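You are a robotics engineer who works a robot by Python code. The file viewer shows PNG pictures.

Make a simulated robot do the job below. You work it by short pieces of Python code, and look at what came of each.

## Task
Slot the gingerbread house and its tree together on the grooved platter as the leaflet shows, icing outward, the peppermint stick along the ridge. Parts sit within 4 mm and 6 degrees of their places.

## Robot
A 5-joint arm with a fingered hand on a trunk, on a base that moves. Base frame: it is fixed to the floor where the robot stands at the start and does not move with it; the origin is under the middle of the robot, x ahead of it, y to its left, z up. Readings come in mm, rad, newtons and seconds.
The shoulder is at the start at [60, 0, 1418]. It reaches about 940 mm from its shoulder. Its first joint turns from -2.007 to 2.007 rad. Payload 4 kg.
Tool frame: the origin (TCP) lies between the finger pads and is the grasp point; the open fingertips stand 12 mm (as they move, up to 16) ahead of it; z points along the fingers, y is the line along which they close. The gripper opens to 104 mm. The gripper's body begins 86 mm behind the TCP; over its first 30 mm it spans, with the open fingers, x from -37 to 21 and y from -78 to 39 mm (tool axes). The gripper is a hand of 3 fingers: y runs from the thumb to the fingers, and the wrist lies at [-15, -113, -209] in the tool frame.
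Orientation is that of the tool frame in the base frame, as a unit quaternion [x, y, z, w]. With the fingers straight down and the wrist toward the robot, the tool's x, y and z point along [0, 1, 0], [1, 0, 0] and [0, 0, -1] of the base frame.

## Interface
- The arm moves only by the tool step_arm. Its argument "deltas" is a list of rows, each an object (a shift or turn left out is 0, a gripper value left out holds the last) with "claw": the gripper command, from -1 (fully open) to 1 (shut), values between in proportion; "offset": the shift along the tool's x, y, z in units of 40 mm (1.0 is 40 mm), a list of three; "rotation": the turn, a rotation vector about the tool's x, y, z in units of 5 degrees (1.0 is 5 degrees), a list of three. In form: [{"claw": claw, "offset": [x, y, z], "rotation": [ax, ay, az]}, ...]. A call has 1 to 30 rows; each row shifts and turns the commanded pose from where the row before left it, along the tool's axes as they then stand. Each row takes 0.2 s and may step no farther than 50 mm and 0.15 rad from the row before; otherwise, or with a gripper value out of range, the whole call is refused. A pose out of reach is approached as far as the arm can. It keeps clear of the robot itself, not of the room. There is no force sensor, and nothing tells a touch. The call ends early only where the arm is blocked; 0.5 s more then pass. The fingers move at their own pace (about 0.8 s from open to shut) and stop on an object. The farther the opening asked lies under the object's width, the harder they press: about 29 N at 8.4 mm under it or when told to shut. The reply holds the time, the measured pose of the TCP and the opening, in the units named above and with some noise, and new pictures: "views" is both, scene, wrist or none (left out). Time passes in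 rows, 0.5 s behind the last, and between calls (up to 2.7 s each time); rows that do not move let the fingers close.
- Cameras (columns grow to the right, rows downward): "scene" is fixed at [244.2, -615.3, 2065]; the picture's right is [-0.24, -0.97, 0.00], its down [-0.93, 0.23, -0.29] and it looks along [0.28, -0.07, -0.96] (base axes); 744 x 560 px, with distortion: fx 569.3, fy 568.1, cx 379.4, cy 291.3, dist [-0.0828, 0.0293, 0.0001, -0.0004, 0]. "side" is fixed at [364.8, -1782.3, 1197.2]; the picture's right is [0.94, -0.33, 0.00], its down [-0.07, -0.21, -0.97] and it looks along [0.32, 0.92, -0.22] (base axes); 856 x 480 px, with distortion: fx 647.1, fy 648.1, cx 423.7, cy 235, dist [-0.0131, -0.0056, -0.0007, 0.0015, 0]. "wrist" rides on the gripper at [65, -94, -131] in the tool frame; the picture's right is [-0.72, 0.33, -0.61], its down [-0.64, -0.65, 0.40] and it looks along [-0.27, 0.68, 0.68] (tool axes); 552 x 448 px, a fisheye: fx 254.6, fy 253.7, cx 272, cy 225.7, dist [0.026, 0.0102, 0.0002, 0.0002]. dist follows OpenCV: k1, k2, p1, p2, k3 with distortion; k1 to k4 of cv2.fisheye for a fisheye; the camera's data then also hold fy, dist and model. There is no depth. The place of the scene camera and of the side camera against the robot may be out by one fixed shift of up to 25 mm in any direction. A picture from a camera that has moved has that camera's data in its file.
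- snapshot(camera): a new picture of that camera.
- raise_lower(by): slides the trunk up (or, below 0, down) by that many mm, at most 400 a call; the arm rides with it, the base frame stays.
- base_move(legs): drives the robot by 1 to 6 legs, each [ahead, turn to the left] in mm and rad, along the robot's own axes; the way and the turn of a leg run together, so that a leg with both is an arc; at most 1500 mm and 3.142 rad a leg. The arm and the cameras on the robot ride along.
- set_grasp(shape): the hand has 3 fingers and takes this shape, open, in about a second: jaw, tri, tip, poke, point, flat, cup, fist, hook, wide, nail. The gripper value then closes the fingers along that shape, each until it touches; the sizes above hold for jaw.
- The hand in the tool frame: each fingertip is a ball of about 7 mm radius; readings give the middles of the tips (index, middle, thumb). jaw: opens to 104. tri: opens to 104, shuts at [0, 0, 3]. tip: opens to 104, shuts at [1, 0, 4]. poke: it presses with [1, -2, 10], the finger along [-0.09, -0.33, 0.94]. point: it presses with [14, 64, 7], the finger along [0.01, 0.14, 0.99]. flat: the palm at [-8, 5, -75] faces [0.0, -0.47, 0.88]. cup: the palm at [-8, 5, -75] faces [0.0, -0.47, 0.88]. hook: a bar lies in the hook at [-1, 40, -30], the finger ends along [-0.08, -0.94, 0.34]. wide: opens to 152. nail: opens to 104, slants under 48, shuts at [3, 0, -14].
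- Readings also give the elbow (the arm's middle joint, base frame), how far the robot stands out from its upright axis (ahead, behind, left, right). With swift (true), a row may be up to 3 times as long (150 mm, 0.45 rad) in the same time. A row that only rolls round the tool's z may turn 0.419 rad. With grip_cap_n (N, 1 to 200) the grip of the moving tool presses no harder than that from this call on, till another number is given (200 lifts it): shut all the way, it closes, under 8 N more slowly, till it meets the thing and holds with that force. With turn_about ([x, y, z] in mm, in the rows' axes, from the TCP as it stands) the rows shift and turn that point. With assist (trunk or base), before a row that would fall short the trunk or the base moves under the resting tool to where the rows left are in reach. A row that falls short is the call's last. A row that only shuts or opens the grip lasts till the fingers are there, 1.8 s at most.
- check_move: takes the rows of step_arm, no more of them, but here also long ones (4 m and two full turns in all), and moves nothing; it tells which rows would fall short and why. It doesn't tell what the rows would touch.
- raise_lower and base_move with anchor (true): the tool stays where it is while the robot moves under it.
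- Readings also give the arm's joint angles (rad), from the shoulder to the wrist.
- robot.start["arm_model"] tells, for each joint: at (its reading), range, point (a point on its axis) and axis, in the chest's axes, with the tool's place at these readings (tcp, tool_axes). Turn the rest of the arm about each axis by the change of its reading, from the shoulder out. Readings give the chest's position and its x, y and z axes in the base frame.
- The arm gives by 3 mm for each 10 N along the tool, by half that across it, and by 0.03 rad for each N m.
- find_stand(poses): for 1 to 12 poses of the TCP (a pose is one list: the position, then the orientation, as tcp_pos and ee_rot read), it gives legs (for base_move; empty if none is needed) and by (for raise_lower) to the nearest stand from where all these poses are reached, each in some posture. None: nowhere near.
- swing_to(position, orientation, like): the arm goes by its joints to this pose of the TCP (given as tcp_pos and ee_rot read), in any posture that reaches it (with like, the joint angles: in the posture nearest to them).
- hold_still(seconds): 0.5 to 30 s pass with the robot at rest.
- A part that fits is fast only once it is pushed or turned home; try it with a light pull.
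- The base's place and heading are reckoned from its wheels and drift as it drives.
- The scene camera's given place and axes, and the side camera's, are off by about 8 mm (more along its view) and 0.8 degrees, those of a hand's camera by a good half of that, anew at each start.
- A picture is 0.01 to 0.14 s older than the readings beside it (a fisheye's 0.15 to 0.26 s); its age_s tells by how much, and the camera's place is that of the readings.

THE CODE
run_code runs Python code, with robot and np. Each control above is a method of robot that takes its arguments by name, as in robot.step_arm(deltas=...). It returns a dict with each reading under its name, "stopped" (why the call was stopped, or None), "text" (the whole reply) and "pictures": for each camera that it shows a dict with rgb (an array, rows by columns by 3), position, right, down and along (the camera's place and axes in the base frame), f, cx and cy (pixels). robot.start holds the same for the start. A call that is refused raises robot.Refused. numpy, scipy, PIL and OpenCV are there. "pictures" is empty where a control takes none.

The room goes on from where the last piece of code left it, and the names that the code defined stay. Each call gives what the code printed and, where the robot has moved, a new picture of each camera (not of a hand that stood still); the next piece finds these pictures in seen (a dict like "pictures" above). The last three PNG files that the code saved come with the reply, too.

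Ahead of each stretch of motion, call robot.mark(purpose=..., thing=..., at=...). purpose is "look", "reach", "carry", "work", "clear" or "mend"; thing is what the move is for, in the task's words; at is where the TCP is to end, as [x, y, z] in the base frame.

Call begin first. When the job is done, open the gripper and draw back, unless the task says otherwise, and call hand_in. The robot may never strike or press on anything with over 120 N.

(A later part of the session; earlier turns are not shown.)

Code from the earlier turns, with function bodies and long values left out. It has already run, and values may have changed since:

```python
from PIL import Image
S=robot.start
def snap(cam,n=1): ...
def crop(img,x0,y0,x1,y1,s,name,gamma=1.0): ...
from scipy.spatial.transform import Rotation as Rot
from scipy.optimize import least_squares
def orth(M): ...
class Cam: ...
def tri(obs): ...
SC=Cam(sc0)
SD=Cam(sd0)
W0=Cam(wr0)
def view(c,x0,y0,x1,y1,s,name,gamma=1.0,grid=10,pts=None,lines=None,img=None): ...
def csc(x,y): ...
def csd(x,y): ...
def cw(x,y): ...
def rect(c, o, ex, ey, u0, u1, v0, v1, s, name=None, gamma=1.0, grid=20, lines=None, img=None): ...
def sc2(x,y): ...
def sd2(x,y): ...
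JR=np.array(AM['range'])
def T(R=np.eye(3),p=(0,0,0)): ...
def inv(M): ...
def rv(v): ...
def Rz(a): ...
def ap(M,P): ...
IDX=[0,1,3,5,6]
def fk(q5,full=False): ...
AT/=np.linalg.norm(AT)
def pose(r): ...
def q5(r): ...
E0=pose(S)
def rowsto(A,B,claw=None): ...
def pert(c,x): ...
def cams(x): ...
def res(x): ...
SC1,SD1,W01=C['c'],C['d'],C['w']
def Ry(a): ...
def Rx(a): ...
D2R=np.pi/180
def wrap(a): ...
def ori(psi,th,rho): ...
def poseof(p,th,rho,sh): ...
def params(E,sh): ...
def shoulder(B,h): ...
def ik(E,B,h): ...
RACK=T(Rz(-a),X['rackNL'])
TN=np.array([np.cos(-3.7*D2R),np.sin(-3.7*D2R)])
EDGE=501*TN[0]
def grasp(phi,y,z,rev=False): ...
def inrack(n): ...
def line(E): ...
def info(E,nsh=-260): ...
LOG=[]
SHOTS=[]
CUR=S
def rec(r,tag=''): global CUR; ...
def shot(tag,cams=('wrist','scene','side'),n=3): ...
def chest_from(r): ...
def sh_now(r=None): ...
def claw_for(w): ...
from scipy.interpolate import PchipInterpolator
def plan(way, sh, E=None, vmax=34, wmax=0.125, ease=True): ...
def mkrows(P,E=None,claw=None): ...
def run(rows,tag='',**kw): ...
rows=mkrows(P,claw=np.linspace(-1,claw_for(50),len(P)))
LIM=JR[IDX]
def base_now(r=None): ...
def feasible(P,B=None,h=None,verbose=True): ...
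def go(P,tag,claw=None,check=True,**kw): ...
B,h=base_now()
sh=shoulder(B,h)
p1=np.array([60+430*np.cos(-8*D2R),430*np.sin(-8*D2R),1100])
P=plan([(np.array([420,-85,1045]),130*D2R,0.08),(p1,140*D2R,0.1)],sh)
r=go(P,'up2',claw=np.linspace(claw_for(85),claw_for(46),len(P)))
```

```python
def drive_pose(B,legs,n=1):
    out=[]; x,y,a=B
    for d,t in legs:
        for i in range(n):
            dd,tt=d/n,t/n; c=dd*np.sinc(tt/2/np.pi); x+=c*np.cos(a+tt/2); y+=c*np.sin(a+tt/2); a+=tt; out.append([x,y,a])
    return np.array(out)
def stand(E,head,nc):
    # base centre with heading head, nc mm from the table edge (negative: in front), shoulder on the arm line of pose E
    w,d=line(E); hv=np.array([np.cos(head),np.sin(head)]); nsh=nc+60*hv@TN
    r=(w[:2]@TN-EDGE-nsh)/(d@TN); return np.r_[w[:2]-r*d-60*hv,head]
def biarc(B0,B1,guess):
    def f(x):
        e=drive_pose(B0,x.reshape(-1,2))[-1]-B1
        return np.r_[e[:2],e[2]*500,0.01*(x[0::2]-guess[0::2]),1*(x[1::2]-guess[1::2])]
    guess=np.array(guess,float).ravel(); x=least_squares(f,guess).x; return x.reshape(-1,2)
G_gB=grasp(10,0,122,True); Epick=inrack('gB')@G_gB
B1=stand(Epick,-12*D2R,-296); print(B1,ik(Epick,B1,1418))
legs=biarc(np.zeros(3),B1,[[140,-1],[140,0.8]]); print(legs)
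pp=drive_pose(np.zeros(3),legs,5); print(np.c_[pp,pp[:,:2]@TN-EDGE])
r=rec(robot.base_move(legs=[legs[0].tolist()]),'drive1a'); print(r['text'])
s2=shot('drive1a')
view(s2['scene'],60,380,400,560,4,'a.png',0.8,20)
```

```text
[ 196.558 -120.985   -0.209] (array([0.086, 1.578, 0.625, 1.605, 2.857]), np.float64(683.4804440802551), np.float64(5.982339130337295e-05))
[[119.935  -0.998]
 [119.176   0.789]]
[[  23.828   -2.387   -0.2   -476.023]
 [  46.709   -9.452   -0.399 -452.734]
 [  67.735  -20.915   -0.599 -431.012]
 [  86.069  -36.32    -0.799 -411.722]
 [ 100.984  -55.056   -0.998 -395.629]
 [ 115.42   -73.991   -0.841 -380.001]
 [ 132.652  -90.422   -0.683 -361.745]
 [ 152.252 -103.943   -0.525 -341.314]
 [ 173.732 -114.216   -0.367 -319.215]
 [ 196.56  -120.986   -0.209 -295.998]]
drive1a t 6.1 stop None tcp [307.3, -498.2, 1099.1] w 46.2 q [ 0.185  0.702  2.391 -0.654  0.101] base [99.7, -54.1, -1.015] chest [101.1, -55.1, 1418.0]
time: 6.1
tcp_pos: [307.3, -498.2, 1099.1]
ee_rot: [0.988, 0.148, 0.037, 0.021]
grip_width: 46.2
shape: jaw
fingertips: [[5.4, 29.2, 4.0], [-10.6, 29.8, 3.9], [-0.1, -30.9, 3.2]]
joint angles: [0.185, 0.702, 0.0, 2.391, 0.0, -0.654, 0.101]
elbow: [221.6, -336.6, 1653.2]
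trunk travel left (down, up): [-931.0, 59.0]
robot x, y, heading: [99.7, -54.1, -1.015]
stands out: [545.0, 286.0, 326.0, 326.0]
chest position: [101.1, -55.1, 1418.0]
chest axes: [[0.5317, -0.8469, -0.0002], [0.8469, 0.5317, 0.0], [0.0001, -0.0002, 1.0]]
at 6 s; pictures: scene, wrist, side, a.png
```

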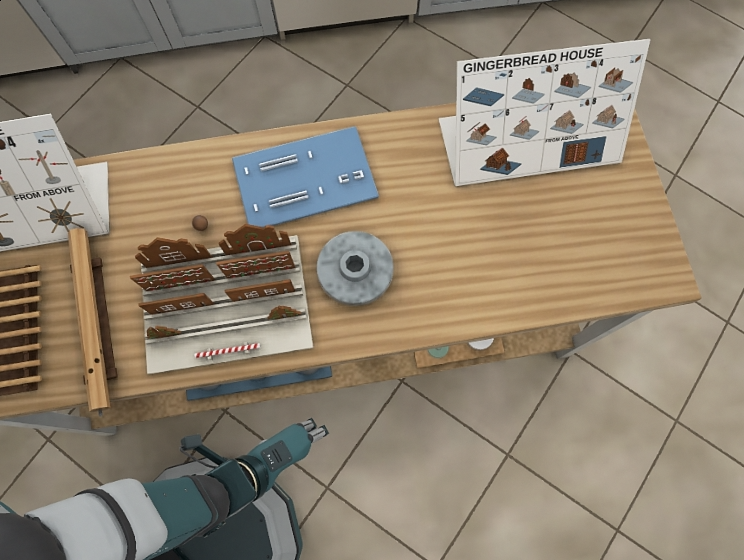

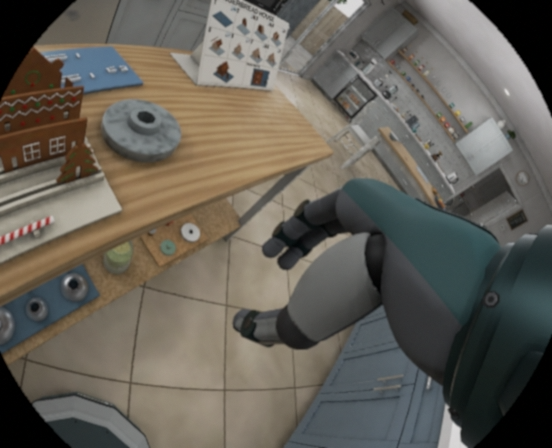

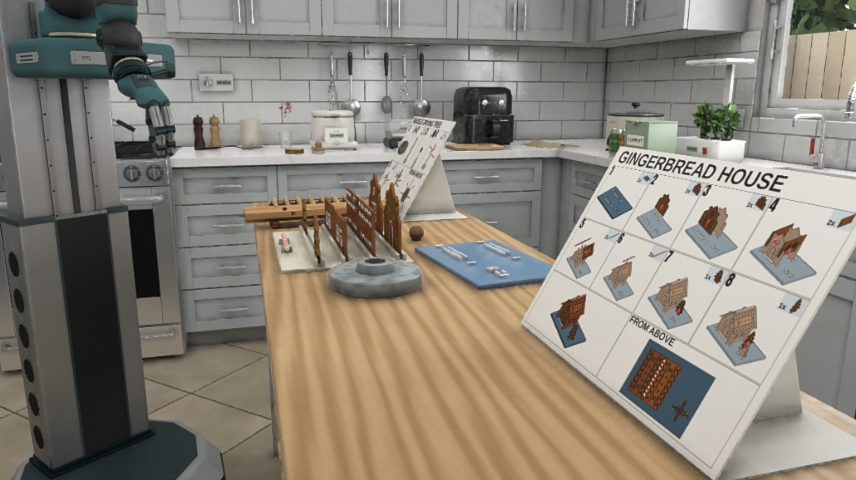

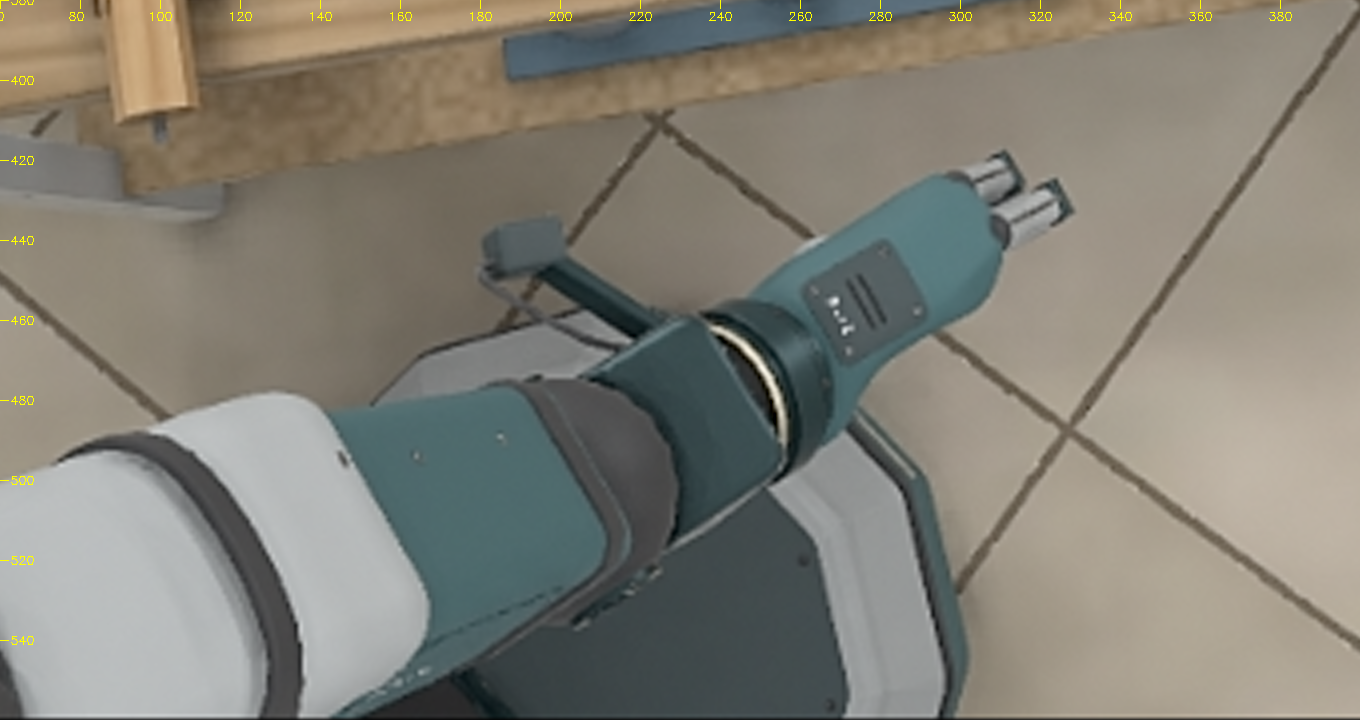

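```python
CAMT_nom=T(W0.R,W0.pos); 
def camT(c): return T(c.R,c.pos)
NOM=[inv(s['E'])@camT(s['wrist']) for s in SHOTS]
def meanT(Ms,w=None):
    w=np.ones(len(Ms)) if w is None else np.array(w,float); w=w/w.sum()
    return T(orth(sum(a*M[:3,:3] for a,M in zip(w,Ms))),sum(a*M[:3,3] for a,M in zip(w,Ms)))
CN=meanT(NOM); CN[:3,3]=[65.3,-94.1,-131.1]; print(meanT(NOM))
dC=inv(camT(W0))@camT(W01); HE=CN@dC; print(HE)
def wcam(s,E=None,HEm=None):
    M=(s['E'] if E is None else E)@(HE if HEm is None else HEm); return s['wrist'].copy(M[:3,3],M[:3,:3])
w=wcam(s2); t=np.linspace(0,6.3,50)
rect(w,[0,0,0],[0,-1,0],[1,0,0],-500,2500,-900,900,0.5,'a.png',grid=200,lines=[np.stack([54+326*np.cos(t),100+326*np.sin(t)],1)])
view(s2['side'],0,0,260,480,3,'b.png',0.7,20)
```

```text
[[  -0.719   -0.641   -0.269   65.817]
 [   0.325   -0.653    0.684  -94.258]
 [  -0.614    0.404    0.678 -131.019]
 [   0.       0.       0.       1.   ]]
[[  -0.713   -0.647   -0.27    68.085]
 [   0.328   -0.648    0.687  -90.67 ]
 [  -0.62     0.402    0.674 -134.906]
 [   0.       0.       0.       1.   ]]
at 6 s; pictures: a.png, b.png
```

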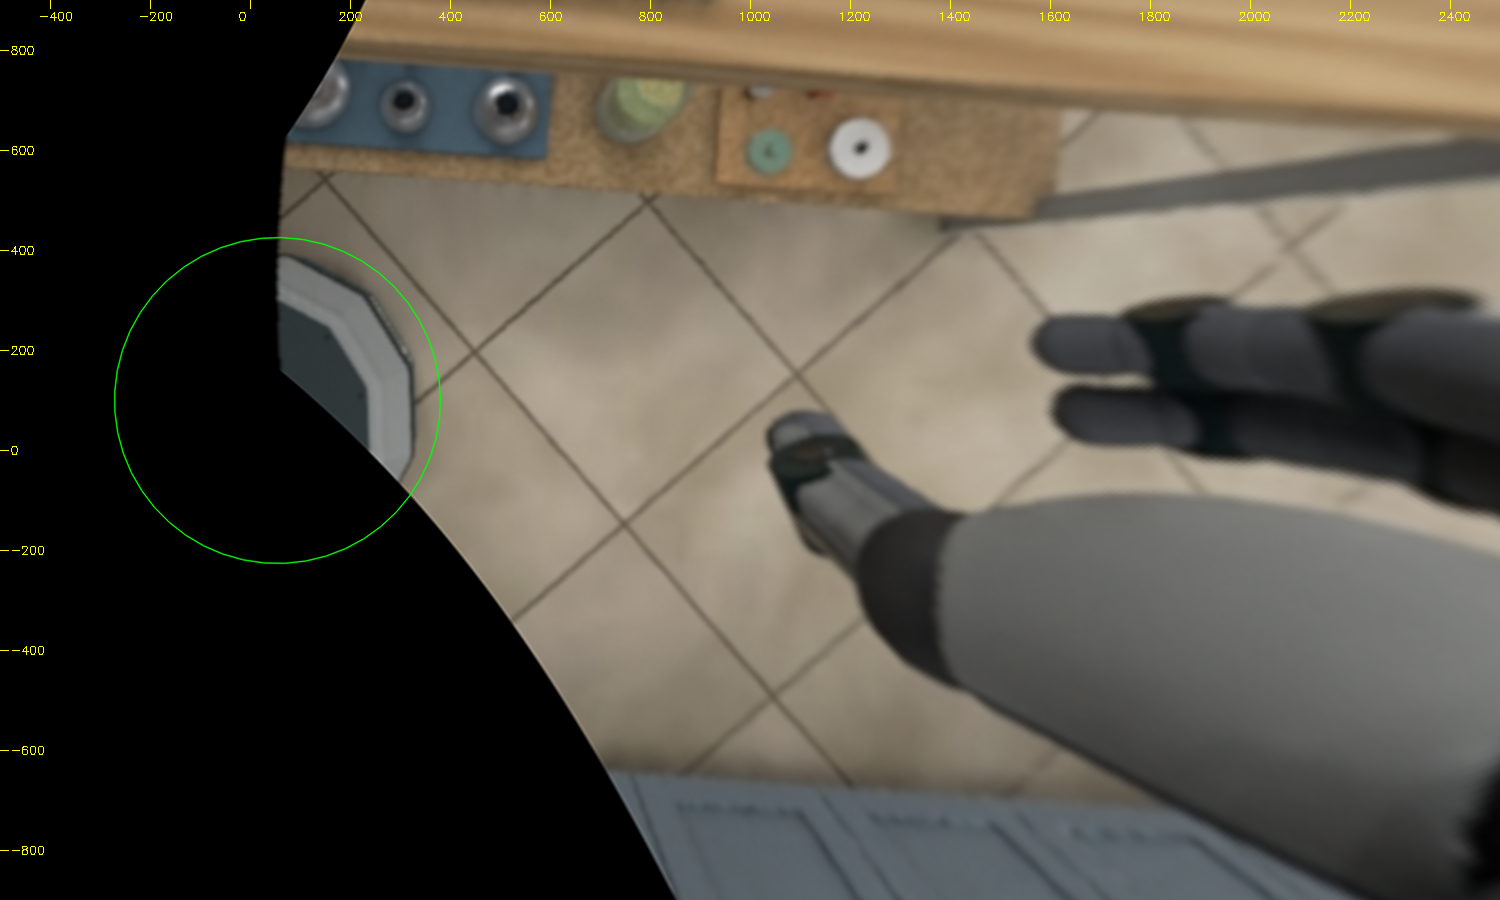

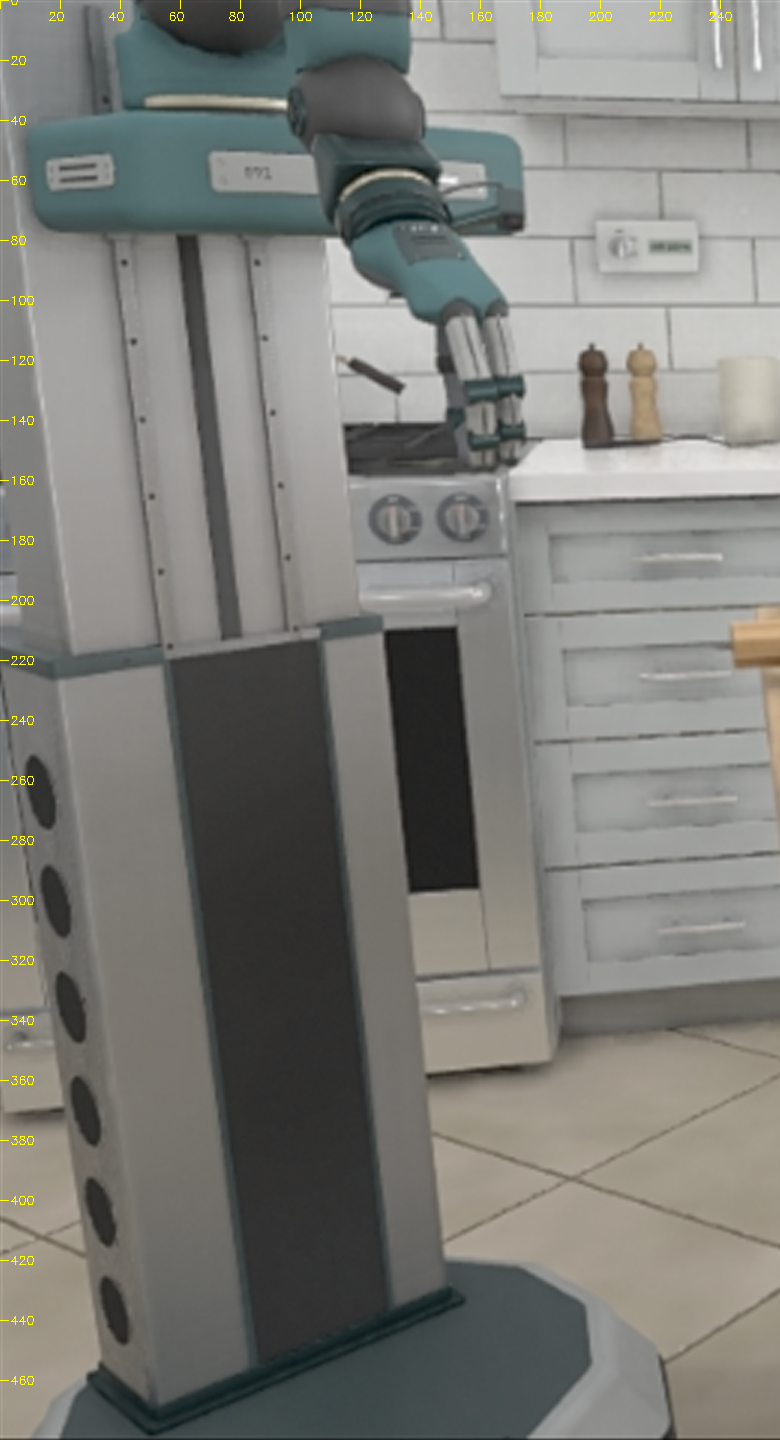

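```python
B,h=base_now(); print(B)
legs=biarc(B,B1,[[119,0.8]]); print(legs,drive_pose(B,legs),B1)
r=rec(robot.base_move(legs=legs.tolist()),'drive1b')
s3=shot('drive1b'); print(base_now())
```

```text
[101.1  -55.1   -1.01]
[[119.144   0.801]] [[ 196.185 -121.519   -0.209]] [ 196.558 -120.985   -0.209]
drive1b t 8.8 stop None tcp [660.5, -278.7, 1099.5] w 46.2 q [ 0.183  0.703  2.389 -0.654  0.103] base [195.7, -123.4, -0.2] chest [195.6, -124.5, 1418.3]
(array([ 195.6, -124.5,   -0.2]), 1418.3)
at 9 s; pictures: scene, wrist, side
```

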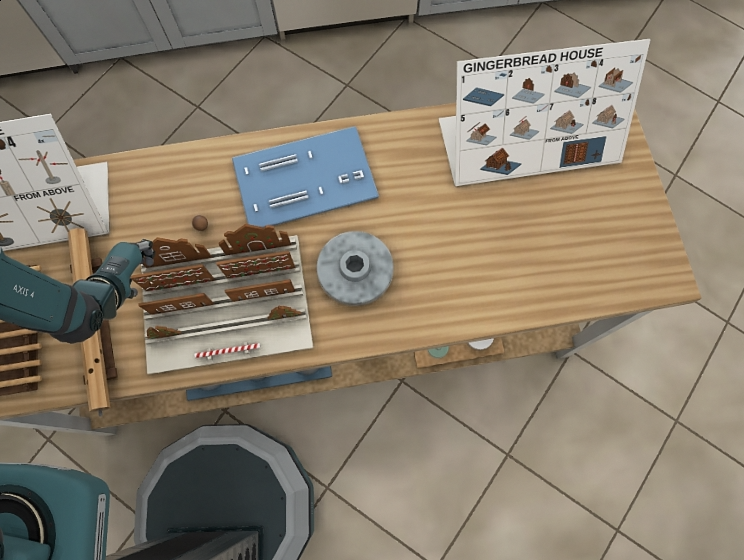

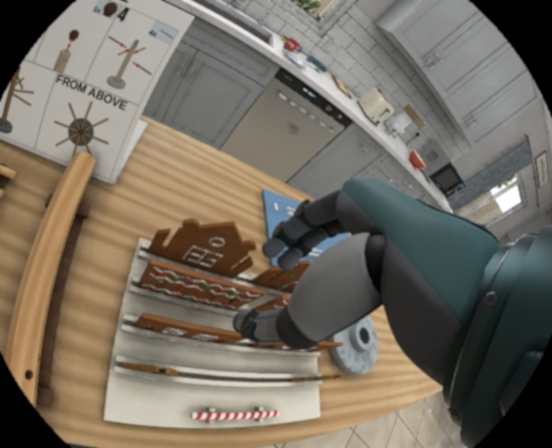

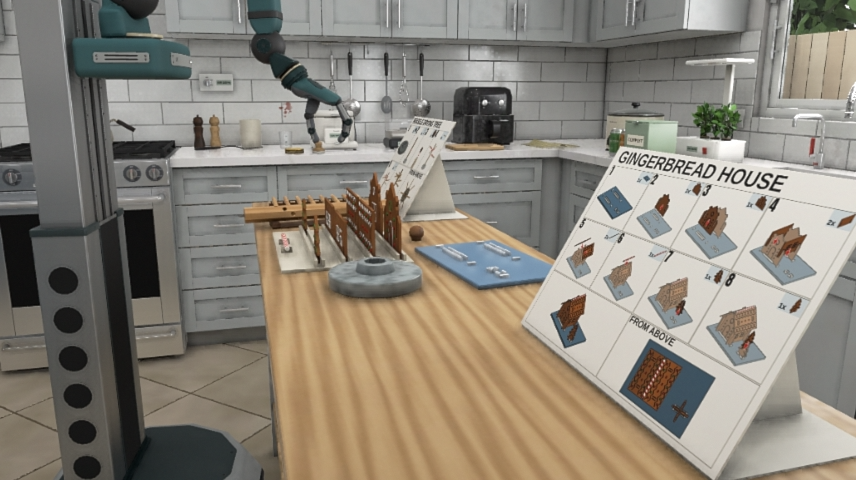

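```python
B,h=base_now(); sh=shoulder(B,h)
psi,thg,rhog,off=params(Epick,sh); print(psi/D2R,thg/D2R,rhog/D2R,off/D2R)
pg=Epick[:3,3]; print(pg)
P=plan([(np.array([715,-284,1095]),178*D2R,85*D2R),(pg+[0,0,58],thg,rhog)],sh)
feasible(P); n=len(P); print(n)
cuts=[0,n//3,2*n//3,n]; pics=[]
for a,b in zip(cuts,cuts[1:]):
    r=go(P[a:b],'roll%d'%b,claw=claw_for(40)); s=shot('roll%d'%b); pics.append(s)
Image.fromarray(np.hstack([s['wrist'].img for s in pics]).astype(np.uint8)).save('a.png')
```

```text
-16.63113991273143 218.1438765389232 163.88237195030456 0.17079410960689495
[ 763.    -292.527  990.435]
rows 26 joint margins [1.75 1.   0.19 0.41 0.14] max wrist dist 667 off 0.00 deg
26
rows 8 joint margins [1.75 1.   0.19 1.4  2.1 ] max wrist dist 407 off 0.00 deg
roll8 t 11.0 stop None tcp [693.8, -280.4, 1098.3] w 38.7 q [ 0.202  0.712  2.115 -0.007  0.906] base [195.7, -123.4, -0.202] chest [195.5, -124.5, 1418.3]
  miss (tool axes) mm [ 1.266 -0.688  0.209] deg [-0.007  0.166  0.298]
rows 9 joint margins [1.76 1.04 0.49 1.26 1.1 ] max wrist dist 522 off 0.00 deg
roll17 t 13.1 stop None tcp [729.4, -288.4, 1086.8] w 38.7 q [0.168 0.894 1.676 0.74  1.897] base [195.7, -123.4, -0.202] chest [195.7, -124.7, 1418.3]
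  miss (tool axes) mm [ 0.983  2.374 -0.423] deg [0.258 0.288 0.013]
rows 9 joint margins [1.8  1.25 0.78 0.41 0.14] max wrist dist 667 off 0.01 deg
roll26 t 16.1 stop None tcp [762.0, -292.2, 1048.1] w 38.7 q [0.089 1.395 0.82  1.593 2.859] base [195.7, -123.4, -0.202] chest [195.6, -124.6, 1418.3]
  miss (tool axes) mm [-0.199  1.019  0.375] deg [-0.151 -0.192 -0.158]
at 16 s; pictures: scene, wrist, side, a.png
```

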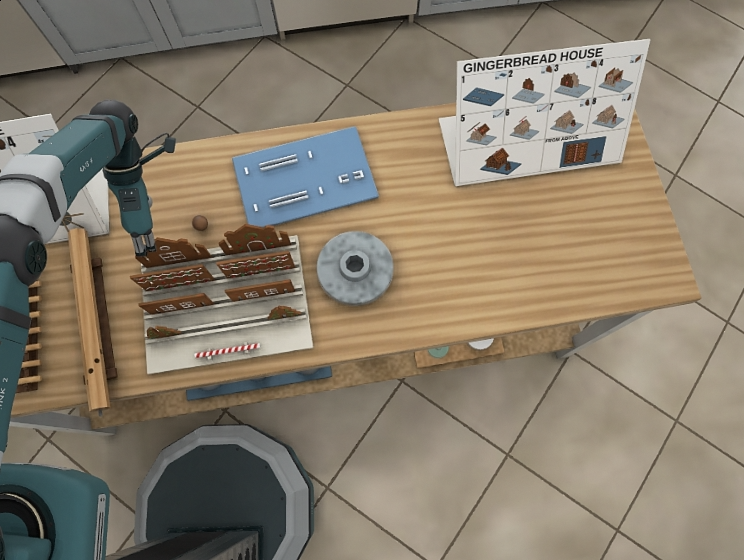

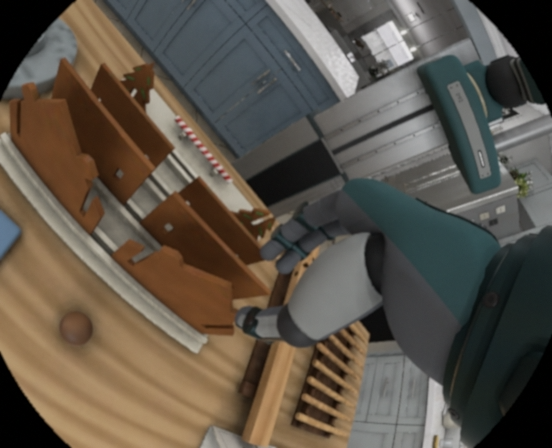

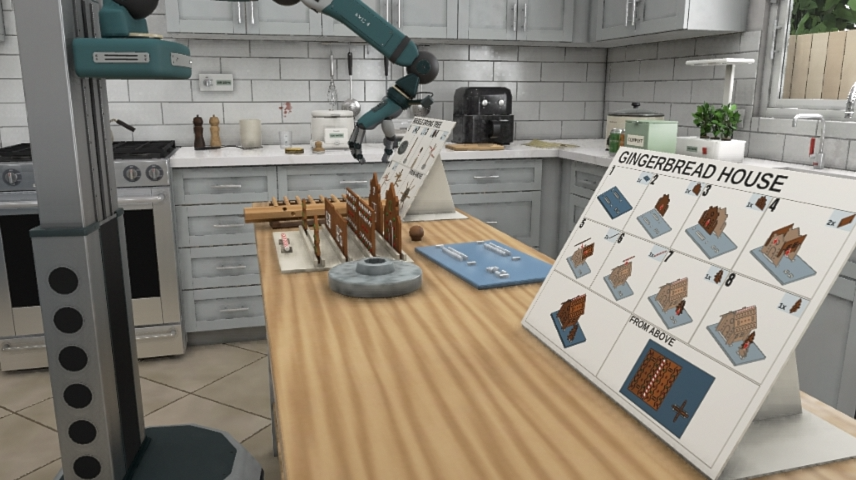

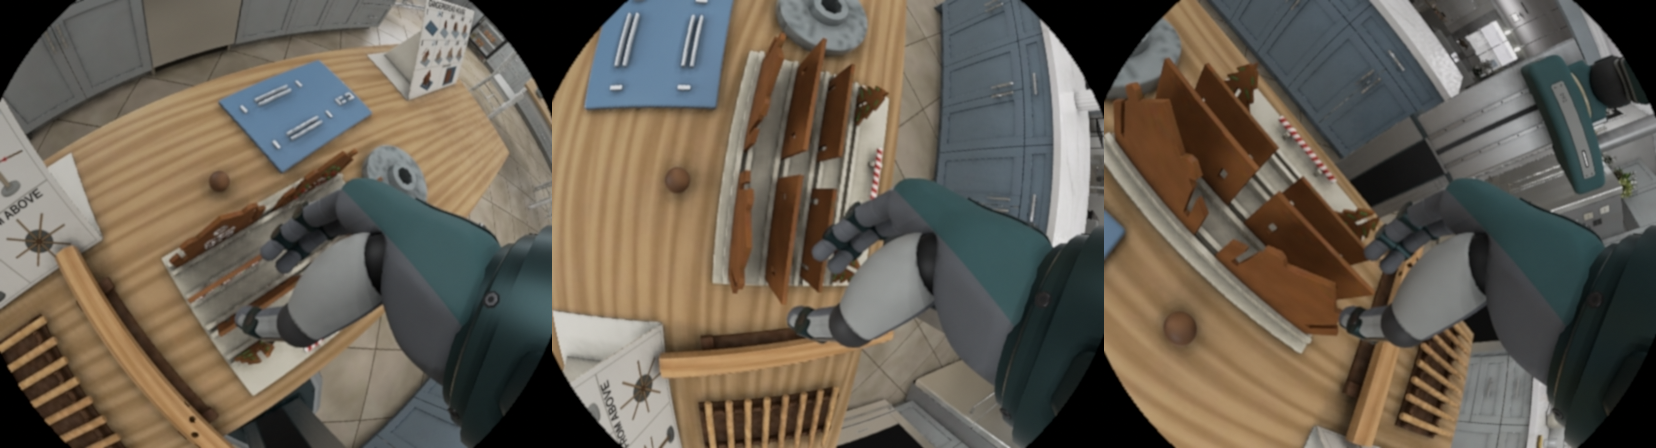

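```python
def rrect(c,Fm,x,u0,u1,v0,v1,s,name=None,gamma=0.7,**k):
    # plane X=x of frame Fm, u = -Y (to the right), v = Z
    return rect(c,ap(Fm,[x,0,0]),-Fm[:3,1],Fm[:3,2],u0,u1,v0,v1,s,name,gamma,**k)
w=wcam(SHOTS[-1])
a=rrect(w,RACK,241.3,0,360,0,165,4.5); b=rrect(w,RACK,186.4,0,360,0,120,4.5)
Image.fromarray(np.vstack([a,b])).save('a.png')
w=wcam(s3)
a=rrect(w,RACK,235.3,0,180,0,165,4.5); b=rrect(wcam(SHOTS[0]),RACK,235.3,0,180,0,165,4.5)
c=rrect(wcam(s2),RACK,125.5,180,360,0,110,4.5); d=rrect(wcam(s2),RACK,70.7,220,400,0,110,4.5)
Image.fromarray(np.vstack([np.hstack([a,b]),np.hstack([c,d])])).save('b.png')
```

```text
at 16 s; pictures: a.png, b.png
```

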